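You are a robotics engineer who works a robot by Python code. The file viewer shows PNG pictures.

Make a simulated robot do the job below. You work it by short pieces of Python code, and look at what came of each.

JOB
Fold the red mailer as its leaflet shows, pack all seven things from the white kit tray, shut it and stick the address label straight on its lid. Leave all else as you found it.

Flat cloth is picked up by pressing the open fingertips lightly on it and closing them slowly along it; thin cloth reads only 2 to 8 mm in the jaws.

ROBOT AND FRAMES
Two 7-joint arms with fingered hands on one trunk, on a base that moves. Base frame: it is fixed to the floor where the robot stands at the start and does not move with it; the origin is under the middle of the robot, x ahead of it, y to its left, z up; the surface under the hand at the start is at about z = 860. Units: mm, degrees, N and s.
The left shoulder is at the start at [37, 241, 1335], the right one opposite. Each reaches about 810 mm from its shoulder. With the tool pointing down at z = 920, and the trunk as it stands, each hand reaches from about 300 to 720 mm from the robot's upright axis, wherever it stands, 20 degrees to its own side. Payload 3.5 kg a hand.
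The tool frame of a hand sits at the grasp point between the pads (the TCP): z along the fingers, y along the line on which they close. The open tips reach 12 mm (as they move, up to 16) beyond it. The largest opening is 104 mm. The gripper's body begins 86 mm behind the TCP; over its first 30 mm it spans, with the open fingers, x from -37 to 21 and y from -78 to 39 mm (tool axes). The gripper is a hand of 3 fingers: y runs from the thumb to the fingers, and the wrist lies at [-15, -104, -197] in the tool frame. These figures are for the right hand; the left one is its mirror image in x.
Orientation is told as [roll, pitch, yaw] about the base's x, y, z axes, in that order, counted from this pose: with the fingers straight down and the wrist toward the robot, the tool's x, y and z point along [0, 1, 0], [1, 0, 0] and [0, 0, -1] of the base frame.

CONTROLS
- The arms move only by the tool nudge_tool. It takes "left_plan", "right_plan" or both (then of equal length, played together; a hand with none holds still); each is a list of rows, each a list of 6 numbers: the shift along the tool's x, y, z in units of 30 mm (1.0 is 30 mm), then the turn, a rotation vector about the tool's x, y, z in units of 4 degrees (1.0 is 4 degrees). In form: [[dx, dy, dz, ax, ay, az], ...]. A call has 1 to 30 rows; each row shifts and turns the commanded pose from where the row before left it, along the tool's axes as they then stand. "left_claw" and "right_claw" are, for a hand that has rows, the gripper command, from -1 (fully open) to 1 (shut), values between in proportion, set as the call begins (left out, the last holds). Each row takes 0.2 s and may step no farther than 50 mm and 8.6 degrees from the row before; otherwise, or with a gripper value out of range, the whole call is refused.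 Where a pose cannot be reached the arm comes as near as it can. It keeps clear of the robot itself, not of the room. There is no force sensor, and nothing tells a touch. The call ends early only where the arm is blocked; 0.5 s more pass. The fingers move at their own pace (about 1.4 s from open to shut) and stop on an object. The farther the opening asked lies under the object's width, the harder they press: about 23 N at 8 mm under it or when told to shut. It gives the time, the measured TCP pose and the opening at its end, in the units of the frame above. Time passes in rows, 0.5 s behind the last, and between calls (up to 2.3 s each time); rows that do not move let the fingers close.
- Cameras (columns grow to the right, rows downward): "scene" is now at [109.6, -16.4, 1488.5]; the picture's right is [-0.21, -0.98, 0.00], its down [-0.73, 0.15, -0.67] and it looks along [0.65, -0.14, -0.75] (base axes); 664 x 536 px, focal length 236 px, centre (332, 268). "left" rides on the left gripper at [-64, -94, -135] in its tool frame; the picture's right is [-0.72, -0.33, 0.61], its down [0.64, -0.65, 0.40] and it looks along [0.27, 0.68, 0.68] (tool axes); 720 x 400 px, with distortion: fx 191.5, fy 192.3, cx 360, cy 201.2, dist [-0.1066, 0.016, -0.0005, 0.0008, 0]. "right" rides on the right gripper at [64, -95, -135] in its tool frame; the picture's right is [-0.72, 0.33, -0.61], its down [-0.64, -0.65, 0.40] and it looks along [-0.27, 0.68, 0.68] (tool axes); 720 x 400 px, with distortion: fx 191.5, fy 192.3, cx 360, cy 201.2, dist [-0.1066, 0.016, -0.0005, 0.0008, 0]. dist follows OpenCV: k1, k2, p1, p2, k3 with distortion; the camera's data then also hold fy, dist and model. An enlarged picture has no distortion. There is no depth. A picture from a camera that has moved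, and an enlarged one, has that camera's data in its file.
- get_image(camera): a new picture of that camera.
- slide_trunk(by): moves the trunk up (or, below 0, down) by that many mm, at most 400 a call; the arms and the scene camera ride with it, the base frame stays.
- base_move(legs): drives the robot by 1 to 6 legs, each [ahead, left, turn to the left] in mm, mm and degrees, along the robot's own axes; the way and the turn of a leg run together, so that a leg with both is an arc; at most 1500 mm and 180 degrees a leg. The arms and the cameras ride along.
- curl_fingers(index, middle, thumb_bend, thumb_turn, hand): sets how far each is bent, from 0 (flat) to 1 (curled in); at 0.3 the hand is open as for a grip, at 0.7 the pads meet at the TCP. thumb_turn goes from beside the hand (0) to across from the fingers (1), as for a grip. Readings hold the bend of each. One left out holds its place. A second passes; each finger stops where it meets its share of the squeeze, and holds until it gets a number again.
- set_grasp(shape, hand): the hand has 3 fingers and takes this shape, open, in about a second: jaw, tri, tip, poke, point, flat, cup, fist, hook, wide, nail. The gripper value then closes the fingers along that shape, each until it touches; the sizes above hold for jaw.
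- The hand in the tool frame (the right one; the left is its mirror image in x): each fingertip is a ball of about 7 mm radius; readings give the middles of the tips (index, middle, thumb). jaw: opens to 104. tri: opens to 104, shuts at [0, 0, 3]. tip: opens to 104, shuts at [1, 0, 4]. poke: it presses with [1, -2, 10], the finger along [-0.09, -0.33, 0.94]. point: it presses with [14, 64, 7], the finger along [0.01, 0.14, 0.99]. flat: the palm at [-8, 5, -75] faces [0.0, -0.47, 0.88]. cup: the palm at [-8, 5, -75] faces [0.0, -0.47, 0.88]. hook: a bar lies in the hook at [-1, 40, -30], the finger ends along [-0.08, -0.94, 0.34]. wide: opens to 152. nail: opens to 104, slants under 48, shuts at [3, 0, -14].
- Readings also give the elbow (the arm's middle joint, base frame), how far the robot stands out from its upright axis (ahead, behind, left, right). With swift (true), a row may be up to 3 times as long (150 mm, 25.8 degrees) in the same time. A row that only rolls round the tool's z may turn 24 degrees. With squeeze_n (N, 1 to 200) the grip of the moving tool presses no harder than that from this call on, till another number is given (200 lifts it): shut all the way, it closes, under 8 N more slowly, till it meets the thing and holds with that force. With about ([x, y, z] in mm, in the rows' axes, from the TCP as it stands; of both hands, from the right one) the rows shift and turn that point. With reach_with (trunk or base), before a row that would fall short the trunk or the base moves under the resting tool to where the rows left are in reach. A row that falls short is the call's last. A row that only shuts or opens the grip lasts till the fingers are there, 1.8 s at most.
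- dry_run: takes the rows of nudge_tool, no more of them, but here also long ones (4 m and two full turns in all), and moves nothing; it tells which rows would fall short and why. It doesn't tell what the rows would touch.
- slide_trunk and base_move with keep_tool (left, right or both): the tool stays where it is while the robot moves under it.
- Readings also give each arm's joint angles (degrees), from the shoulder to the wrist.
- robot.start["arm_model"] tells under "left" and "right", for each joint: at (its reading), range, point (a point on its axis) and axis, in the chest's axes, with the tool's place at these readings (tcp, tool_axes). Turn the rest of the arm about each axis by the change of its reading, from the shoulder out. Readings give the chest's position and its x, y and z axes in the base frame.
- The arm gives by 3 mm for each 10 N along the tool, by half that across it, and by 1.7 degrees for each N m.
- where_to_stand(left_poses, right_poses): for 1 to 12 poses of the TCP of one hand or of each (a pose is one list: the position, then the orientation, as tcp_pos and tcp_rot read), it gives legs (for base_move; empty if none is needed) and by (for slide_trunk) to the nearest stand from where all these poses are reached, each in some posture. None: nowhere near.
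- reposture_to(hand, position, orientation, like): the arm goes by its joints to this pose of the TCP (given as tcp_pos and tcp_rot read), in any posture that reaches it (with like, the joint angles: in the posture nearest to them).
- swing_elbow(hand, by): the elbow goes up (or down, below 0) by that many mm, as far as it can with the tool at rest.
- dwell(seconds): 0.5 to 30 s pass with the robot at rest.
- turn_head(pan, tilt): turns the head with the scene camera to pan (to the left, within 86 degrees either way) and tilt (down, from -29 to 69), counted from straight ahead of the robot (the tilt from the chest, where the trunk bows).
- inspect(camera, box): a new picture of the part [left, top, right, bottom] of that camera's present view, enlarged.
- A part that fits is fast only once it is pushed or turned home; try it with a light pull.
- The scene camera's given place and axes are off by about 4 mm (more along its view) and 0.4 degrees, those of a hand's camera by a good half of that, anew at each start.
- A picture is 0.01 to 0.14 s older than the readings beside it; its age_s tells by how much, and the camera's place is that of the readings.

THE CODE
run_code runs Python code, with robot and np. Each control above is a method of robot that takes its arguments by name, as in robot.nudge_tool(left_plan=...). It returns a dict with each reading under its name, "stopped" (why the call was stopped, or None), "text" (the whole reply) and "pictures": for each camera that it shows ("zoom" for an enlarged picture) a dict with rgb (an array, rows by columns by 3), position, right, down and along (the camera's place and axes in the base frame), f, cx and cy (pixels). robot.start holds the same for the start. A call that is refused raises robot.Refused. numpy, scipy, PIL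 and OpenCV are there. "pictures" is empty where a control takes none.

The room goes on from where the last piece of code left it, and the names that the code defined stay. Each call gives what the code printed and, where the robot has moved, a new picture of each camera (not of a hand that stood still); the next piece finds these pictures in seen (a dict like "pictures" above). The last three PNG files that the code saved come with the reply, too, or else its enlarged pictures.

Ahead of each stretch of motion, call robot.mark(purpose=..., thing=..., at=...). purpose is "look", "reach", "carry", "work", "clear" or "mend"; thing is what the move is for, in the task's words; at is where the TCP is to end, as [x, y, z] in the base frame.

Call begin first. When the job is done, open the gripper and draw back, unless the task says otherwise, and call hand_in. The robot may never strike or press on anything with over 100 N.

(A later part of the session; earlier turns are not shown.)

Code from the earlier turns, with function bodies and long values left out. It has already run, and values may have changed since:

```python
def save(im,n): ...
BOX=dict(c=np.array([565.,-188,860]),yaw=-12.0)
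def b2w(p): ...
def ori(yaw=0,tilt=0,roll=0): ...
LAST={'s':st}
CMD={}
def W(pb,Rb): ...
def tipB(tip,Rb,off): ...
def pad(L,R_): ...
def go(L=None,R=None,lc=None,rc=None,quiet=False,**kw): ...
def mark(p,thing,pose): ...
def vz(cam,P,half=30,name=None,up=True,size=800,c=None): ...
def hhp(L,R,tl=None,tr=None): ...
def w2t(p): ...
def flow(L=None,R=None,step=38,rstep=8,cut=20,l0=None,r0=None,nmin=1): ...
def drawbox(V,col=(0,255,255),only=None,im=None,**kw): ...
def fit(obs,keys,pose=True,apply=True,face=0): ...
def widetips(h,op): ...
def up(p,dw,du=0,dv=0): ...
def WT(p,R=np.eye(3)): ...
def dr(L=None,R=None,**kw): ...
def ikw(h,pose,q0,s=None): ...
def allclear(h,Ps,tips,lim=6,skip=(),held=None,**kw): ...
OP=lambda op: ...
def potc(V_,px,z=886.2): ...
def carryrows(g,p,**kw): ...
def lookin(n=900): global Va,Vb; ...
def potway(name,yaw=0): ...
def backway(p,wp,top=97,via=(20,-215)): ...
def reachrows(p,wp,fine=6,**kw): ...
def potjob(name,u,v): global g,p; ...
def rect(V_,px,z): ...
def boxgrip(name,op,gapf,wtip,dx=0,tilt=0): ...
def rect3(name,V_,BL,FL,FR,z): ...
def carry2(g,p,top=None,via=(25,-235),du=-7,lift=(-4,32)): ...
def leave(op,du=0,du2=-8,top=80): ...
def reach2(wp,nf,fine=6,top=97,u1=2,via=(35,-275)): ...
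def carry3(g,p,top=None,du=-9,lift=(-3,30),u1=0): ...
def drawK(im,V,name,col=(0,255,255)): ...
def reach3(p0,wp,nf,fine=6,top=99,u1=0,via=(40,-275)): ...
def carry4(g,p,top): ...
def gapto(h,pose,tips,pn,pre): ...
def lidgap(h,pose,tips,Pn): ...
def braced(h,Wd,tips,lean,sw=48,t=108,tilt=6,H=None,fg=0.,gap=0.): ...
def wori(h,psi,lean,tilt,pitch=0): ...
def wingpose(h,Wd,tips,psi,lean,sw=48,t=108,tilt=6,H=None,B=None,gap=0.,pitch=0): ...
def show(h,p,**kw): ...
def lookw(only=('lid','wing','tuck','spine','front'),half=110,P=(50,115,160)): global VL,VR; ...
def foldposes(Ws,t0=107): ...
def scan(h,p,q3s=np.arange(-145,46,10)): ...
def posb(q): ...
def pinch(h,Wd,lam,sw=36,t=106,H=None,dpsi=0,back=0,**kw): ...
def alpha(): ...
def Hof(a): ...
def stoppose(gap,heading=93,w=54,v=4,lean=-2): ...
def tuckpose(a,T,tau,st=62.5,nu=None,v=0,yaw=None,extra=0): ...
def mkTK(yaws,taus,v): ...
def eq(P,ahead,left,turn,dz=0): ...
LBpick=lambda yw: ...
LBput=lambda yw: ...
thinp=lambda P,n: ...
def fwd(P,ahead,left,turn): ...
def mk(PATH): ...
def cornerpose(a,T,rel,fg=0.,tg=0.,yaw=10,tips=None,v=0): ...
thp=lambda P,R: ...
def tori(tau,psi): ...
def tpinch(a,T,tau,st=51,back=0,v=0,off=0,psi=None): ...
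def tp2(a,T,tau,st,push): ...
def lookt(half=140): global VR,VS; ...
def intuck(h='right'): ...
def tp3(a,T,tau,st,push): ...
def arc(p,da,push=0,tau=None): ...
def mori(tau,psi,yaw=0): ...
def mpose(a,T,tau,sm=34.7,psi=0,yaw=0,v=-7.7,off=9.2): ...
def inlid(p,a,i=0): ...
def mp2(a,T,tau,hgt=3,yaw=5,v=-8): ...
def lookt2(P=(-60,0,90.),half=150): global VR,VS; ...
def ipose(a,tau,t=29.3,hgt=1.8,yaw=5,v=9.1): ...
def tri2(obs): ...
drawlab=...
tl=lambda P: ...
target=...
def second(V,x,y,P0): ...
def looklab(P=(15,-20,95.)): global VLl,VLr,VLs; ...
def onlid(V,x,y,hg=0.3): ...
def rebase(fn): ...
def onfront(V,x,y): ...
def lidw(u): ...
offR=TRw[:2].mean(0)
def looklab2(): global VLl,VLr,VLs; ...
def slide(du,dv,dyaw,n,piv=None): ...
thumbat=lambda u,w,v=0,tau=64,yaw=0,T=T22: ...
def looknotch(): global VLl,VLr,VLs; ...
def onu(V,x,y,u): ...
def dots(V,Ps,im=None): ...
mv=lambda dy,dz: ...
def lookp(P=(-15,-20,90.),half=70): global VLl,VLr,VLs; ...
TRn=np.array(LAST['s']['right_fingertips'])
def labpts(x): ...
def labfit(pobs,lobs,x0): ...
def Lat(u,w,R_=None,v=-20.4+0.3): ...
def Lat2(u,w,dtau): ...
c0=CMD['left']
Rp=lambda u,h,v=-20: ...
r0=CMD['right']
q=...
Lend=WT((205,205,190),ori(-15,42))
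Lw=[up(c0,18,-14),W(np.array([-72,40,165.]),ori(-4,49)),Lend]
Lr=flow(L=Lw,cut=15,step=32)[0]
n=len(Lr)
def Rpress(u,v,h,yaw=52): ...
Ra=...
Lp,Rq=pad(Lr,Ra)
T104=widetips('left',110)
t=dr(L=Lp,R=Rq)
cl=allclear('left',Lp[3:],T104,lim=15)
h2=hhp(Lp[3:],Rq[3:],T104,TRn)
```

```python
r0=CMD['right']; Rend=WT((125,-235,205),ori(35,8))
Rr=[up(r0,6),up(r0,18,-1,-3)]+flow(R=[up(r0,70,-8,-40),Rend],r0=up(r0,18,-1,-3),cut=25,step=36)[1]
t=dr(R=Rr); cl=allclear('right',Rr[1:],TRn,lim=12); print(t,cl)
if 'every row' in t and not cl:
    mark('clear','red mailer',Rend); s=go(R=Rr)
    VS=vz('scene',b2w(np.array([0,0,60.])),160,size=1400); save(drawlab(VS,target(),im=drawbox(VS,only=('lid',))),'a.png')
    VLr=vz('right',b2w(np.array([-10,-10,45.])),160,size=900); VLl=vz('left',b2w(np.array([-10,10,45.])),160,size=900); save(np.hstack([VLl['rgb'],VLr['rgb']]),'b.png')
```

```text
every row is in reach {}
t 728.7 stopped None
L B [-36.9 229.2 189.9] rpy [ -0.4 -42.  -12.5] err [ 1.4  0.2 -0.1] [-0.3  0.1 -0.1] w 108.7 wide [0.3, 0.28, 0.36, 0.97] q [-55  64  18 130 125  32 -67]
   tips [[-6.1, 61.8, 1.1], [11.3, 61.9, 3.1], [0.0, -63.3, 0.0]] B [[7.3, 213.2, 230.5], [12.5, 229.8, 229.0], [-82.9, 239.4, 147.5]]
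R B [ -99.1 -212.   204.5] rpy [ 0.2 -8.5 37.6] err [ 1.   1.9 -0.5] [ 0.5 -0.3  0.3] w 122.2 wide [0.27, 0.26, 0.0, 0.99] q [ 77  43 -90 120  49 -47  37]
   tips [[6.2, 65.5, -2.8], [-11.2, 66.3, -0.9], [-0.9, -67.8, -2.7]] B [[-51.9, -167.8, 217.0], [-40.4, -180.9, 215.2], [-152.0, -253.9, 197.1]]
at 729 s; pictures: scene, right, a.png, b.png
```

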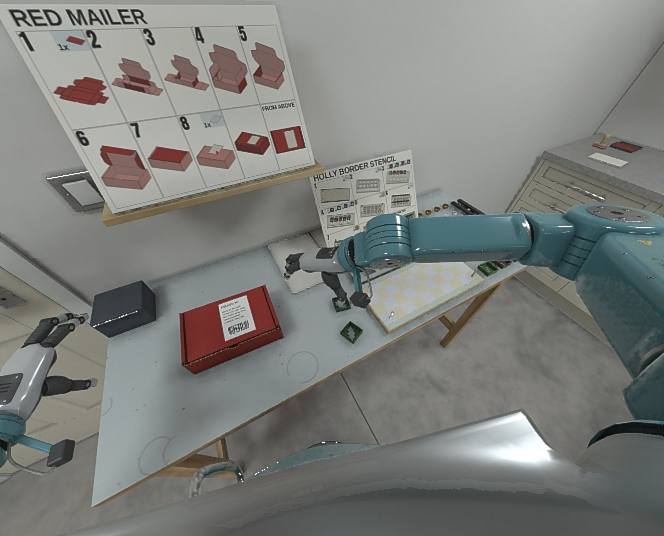

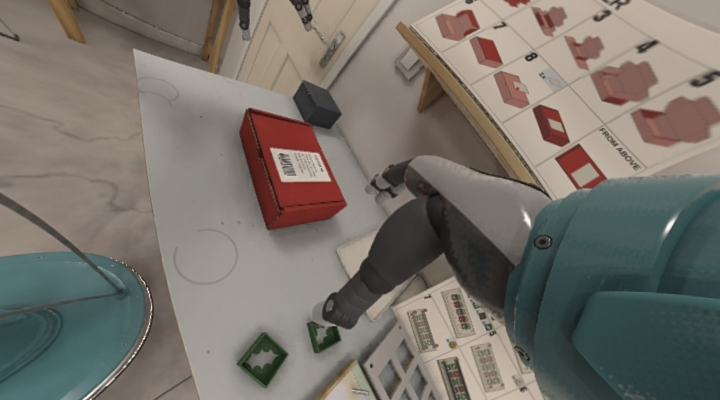

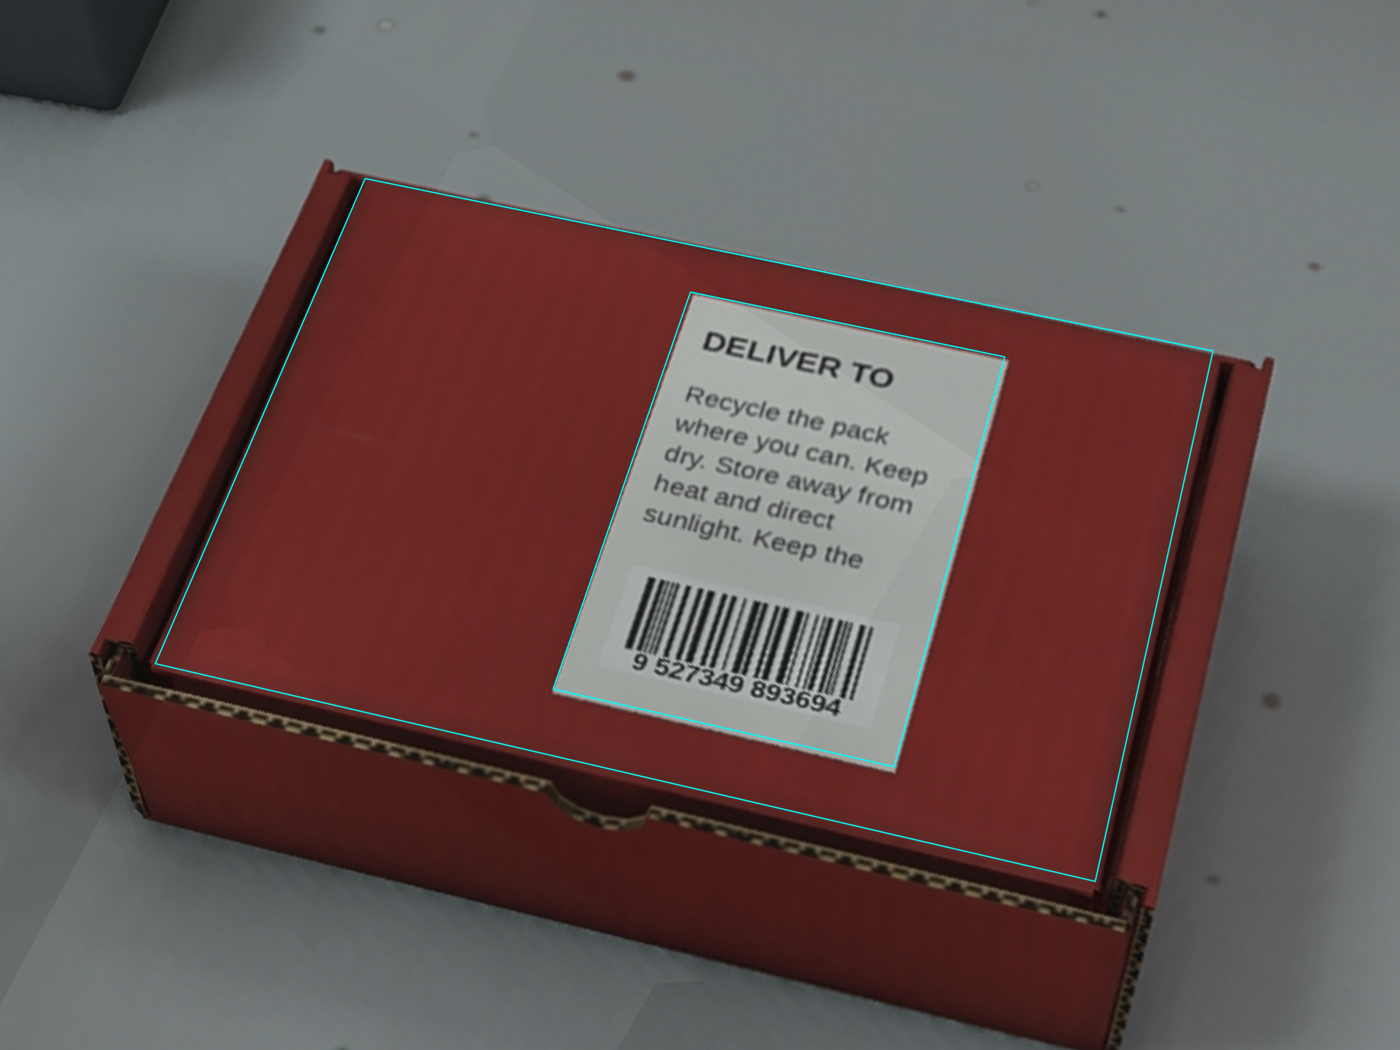

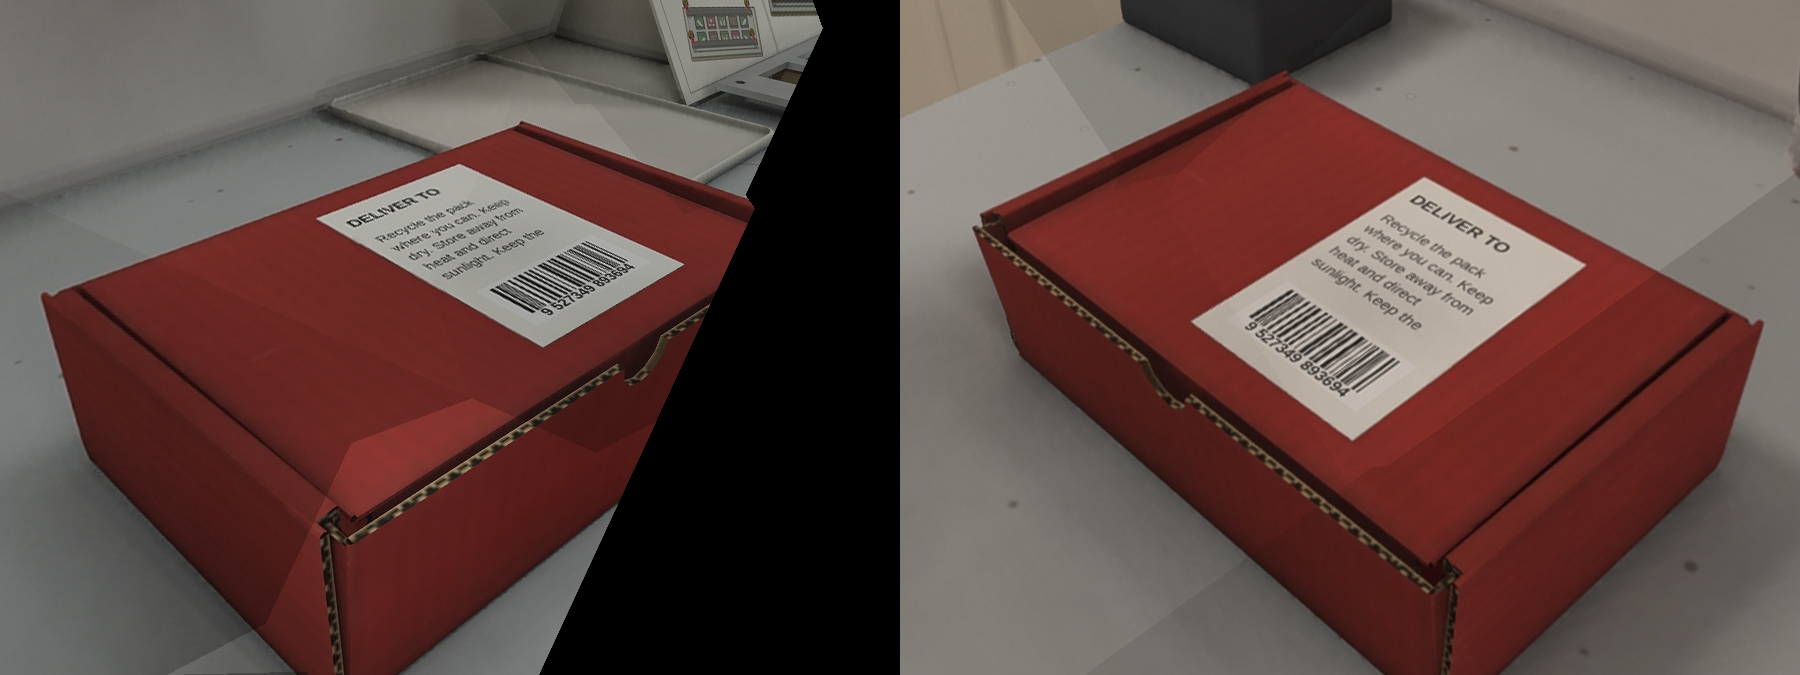

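```python
s=robot.dwell(seconds=6); LAST['s']=s
VS2=vz('scene',b2w(np.array([0,0,60.])),160,size=1400)
obs=[(VS,'outerL',(69.5,75.3),(328,161)),(VS,'outerR',(69.5,75.3),(1270,359)),(VS,'outerL',(69.5,-75.3),(93,654)),(VS,'outerR',(69.5,-75.3),(1151,907)),(VS,'lid',(144,104.6),(152,668)),(VS,'lid',(144,-104.6),(1096,893)),(VS,'front',(68.7,112.7),(102,679)),(VS,'front',(68.7,-112.7),(1126,923))]
fit(obs,['H','F']); print('lid angle',alpha())
Q=np.array([onlid(VS,*p) for p in ((694,295),(1009,361),(896,772),(554,692))]); print(Q.round(1),'centre',Q.mean(0).round(1))
d=(Q[0]+Q[1]-Q[2]-Q[3])/2; print('yaw',np.degrees(np.arctan2(d[1],d[0])).round(2))
save(drawlab(VS2,[b2w(q) for q in Q],im=drawbox(VS2,only=('lid','front'))),'a.png')
z=robot.inspect(camera='scene',box=[70,170,550,420]); save(z['pictures']['zoom']['rgb'],'b.png')
save(robot.start['pictures']['scene']['rgb'],'c.png')
```

```text
shift [-1.5 -0.8 -0.4] {'H': 91.5, 'F': 84.9} res [0.8 1.1 1.  1.2 0.7 0.5 0.2 0.3]
lid angle -2.3307718827690422
[[ 57.9  18.   71.7]
 [ 58.1 -58.1  71.7]
 [-55.2 -58.3  67.1]
 [-55.3  18.   67.1]] centre [  1.4 -20.1  69.4]
yaw 0.06
at 735 s; pictures: scene, a.png, b.png, c.png
```

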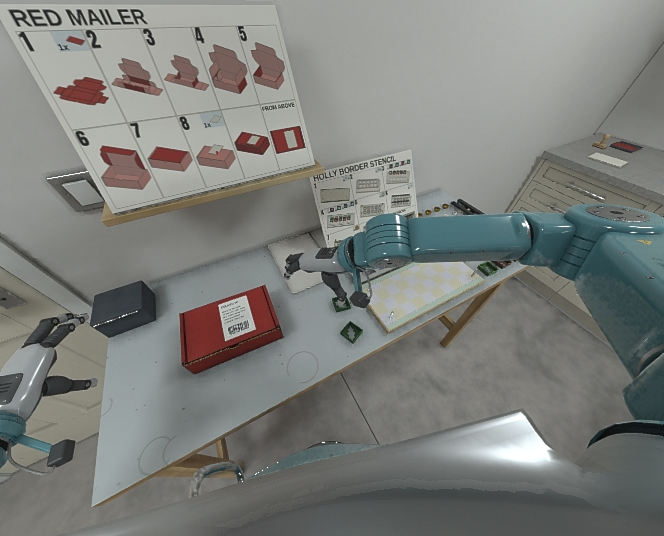

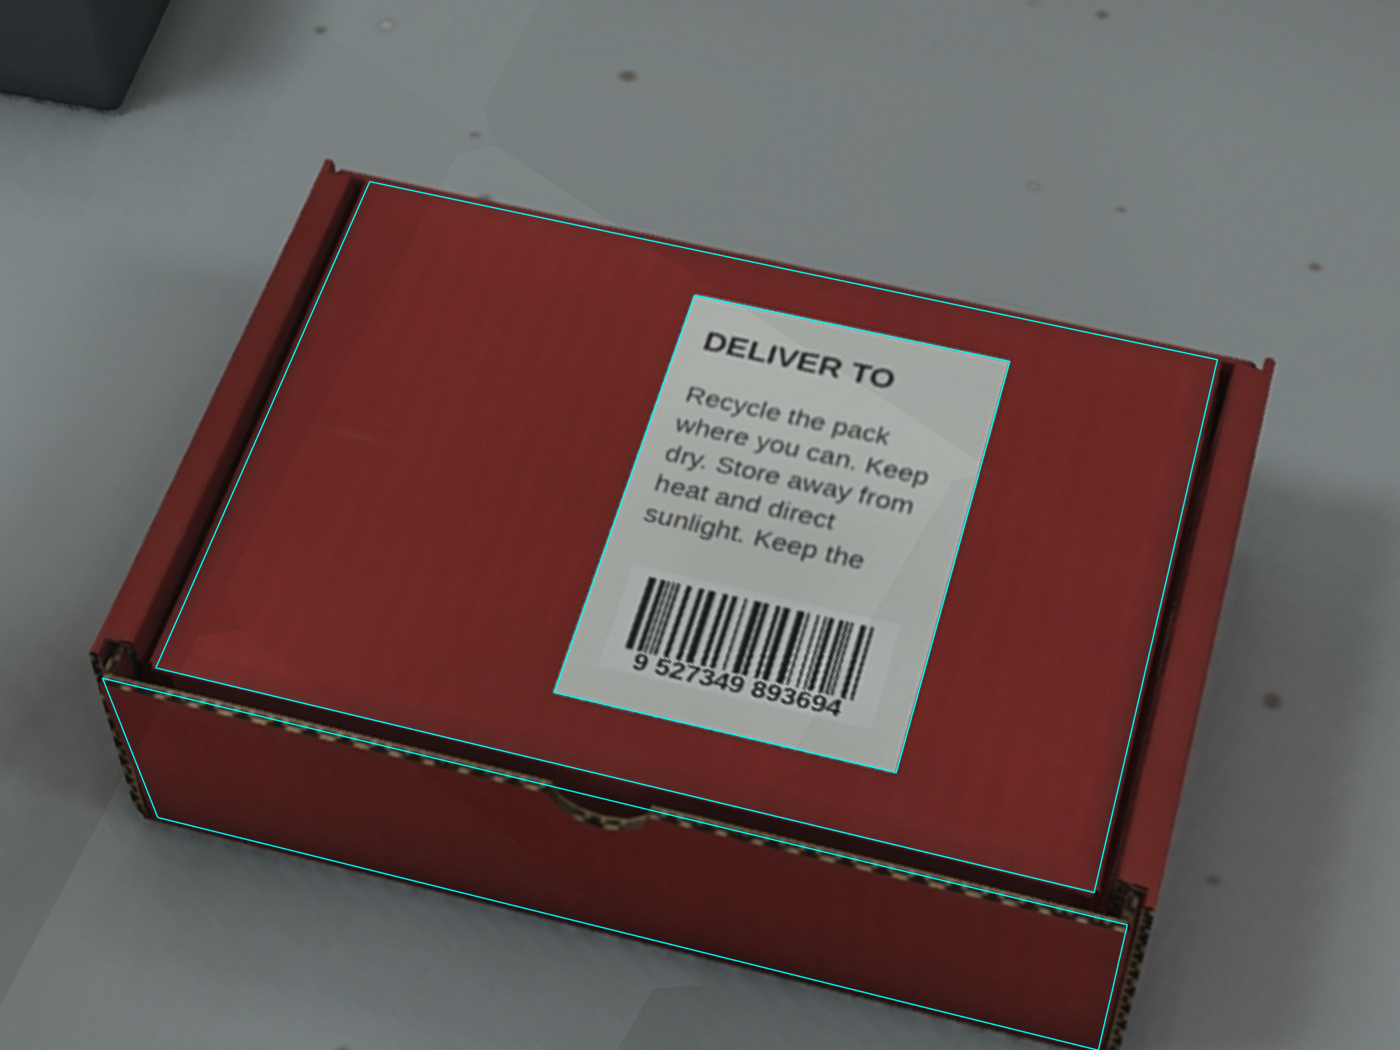

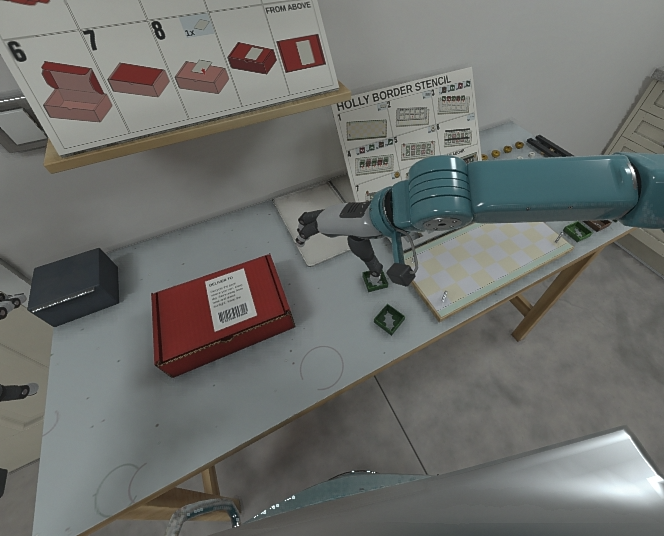

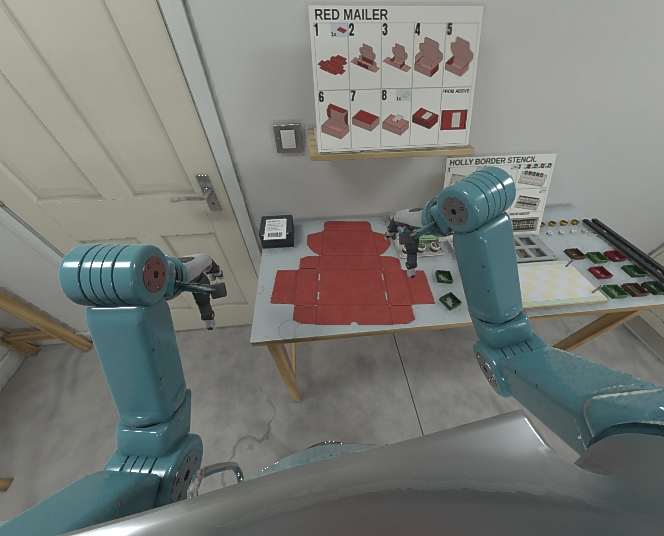

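Request:
hand_in()

```text
Handed in.
```

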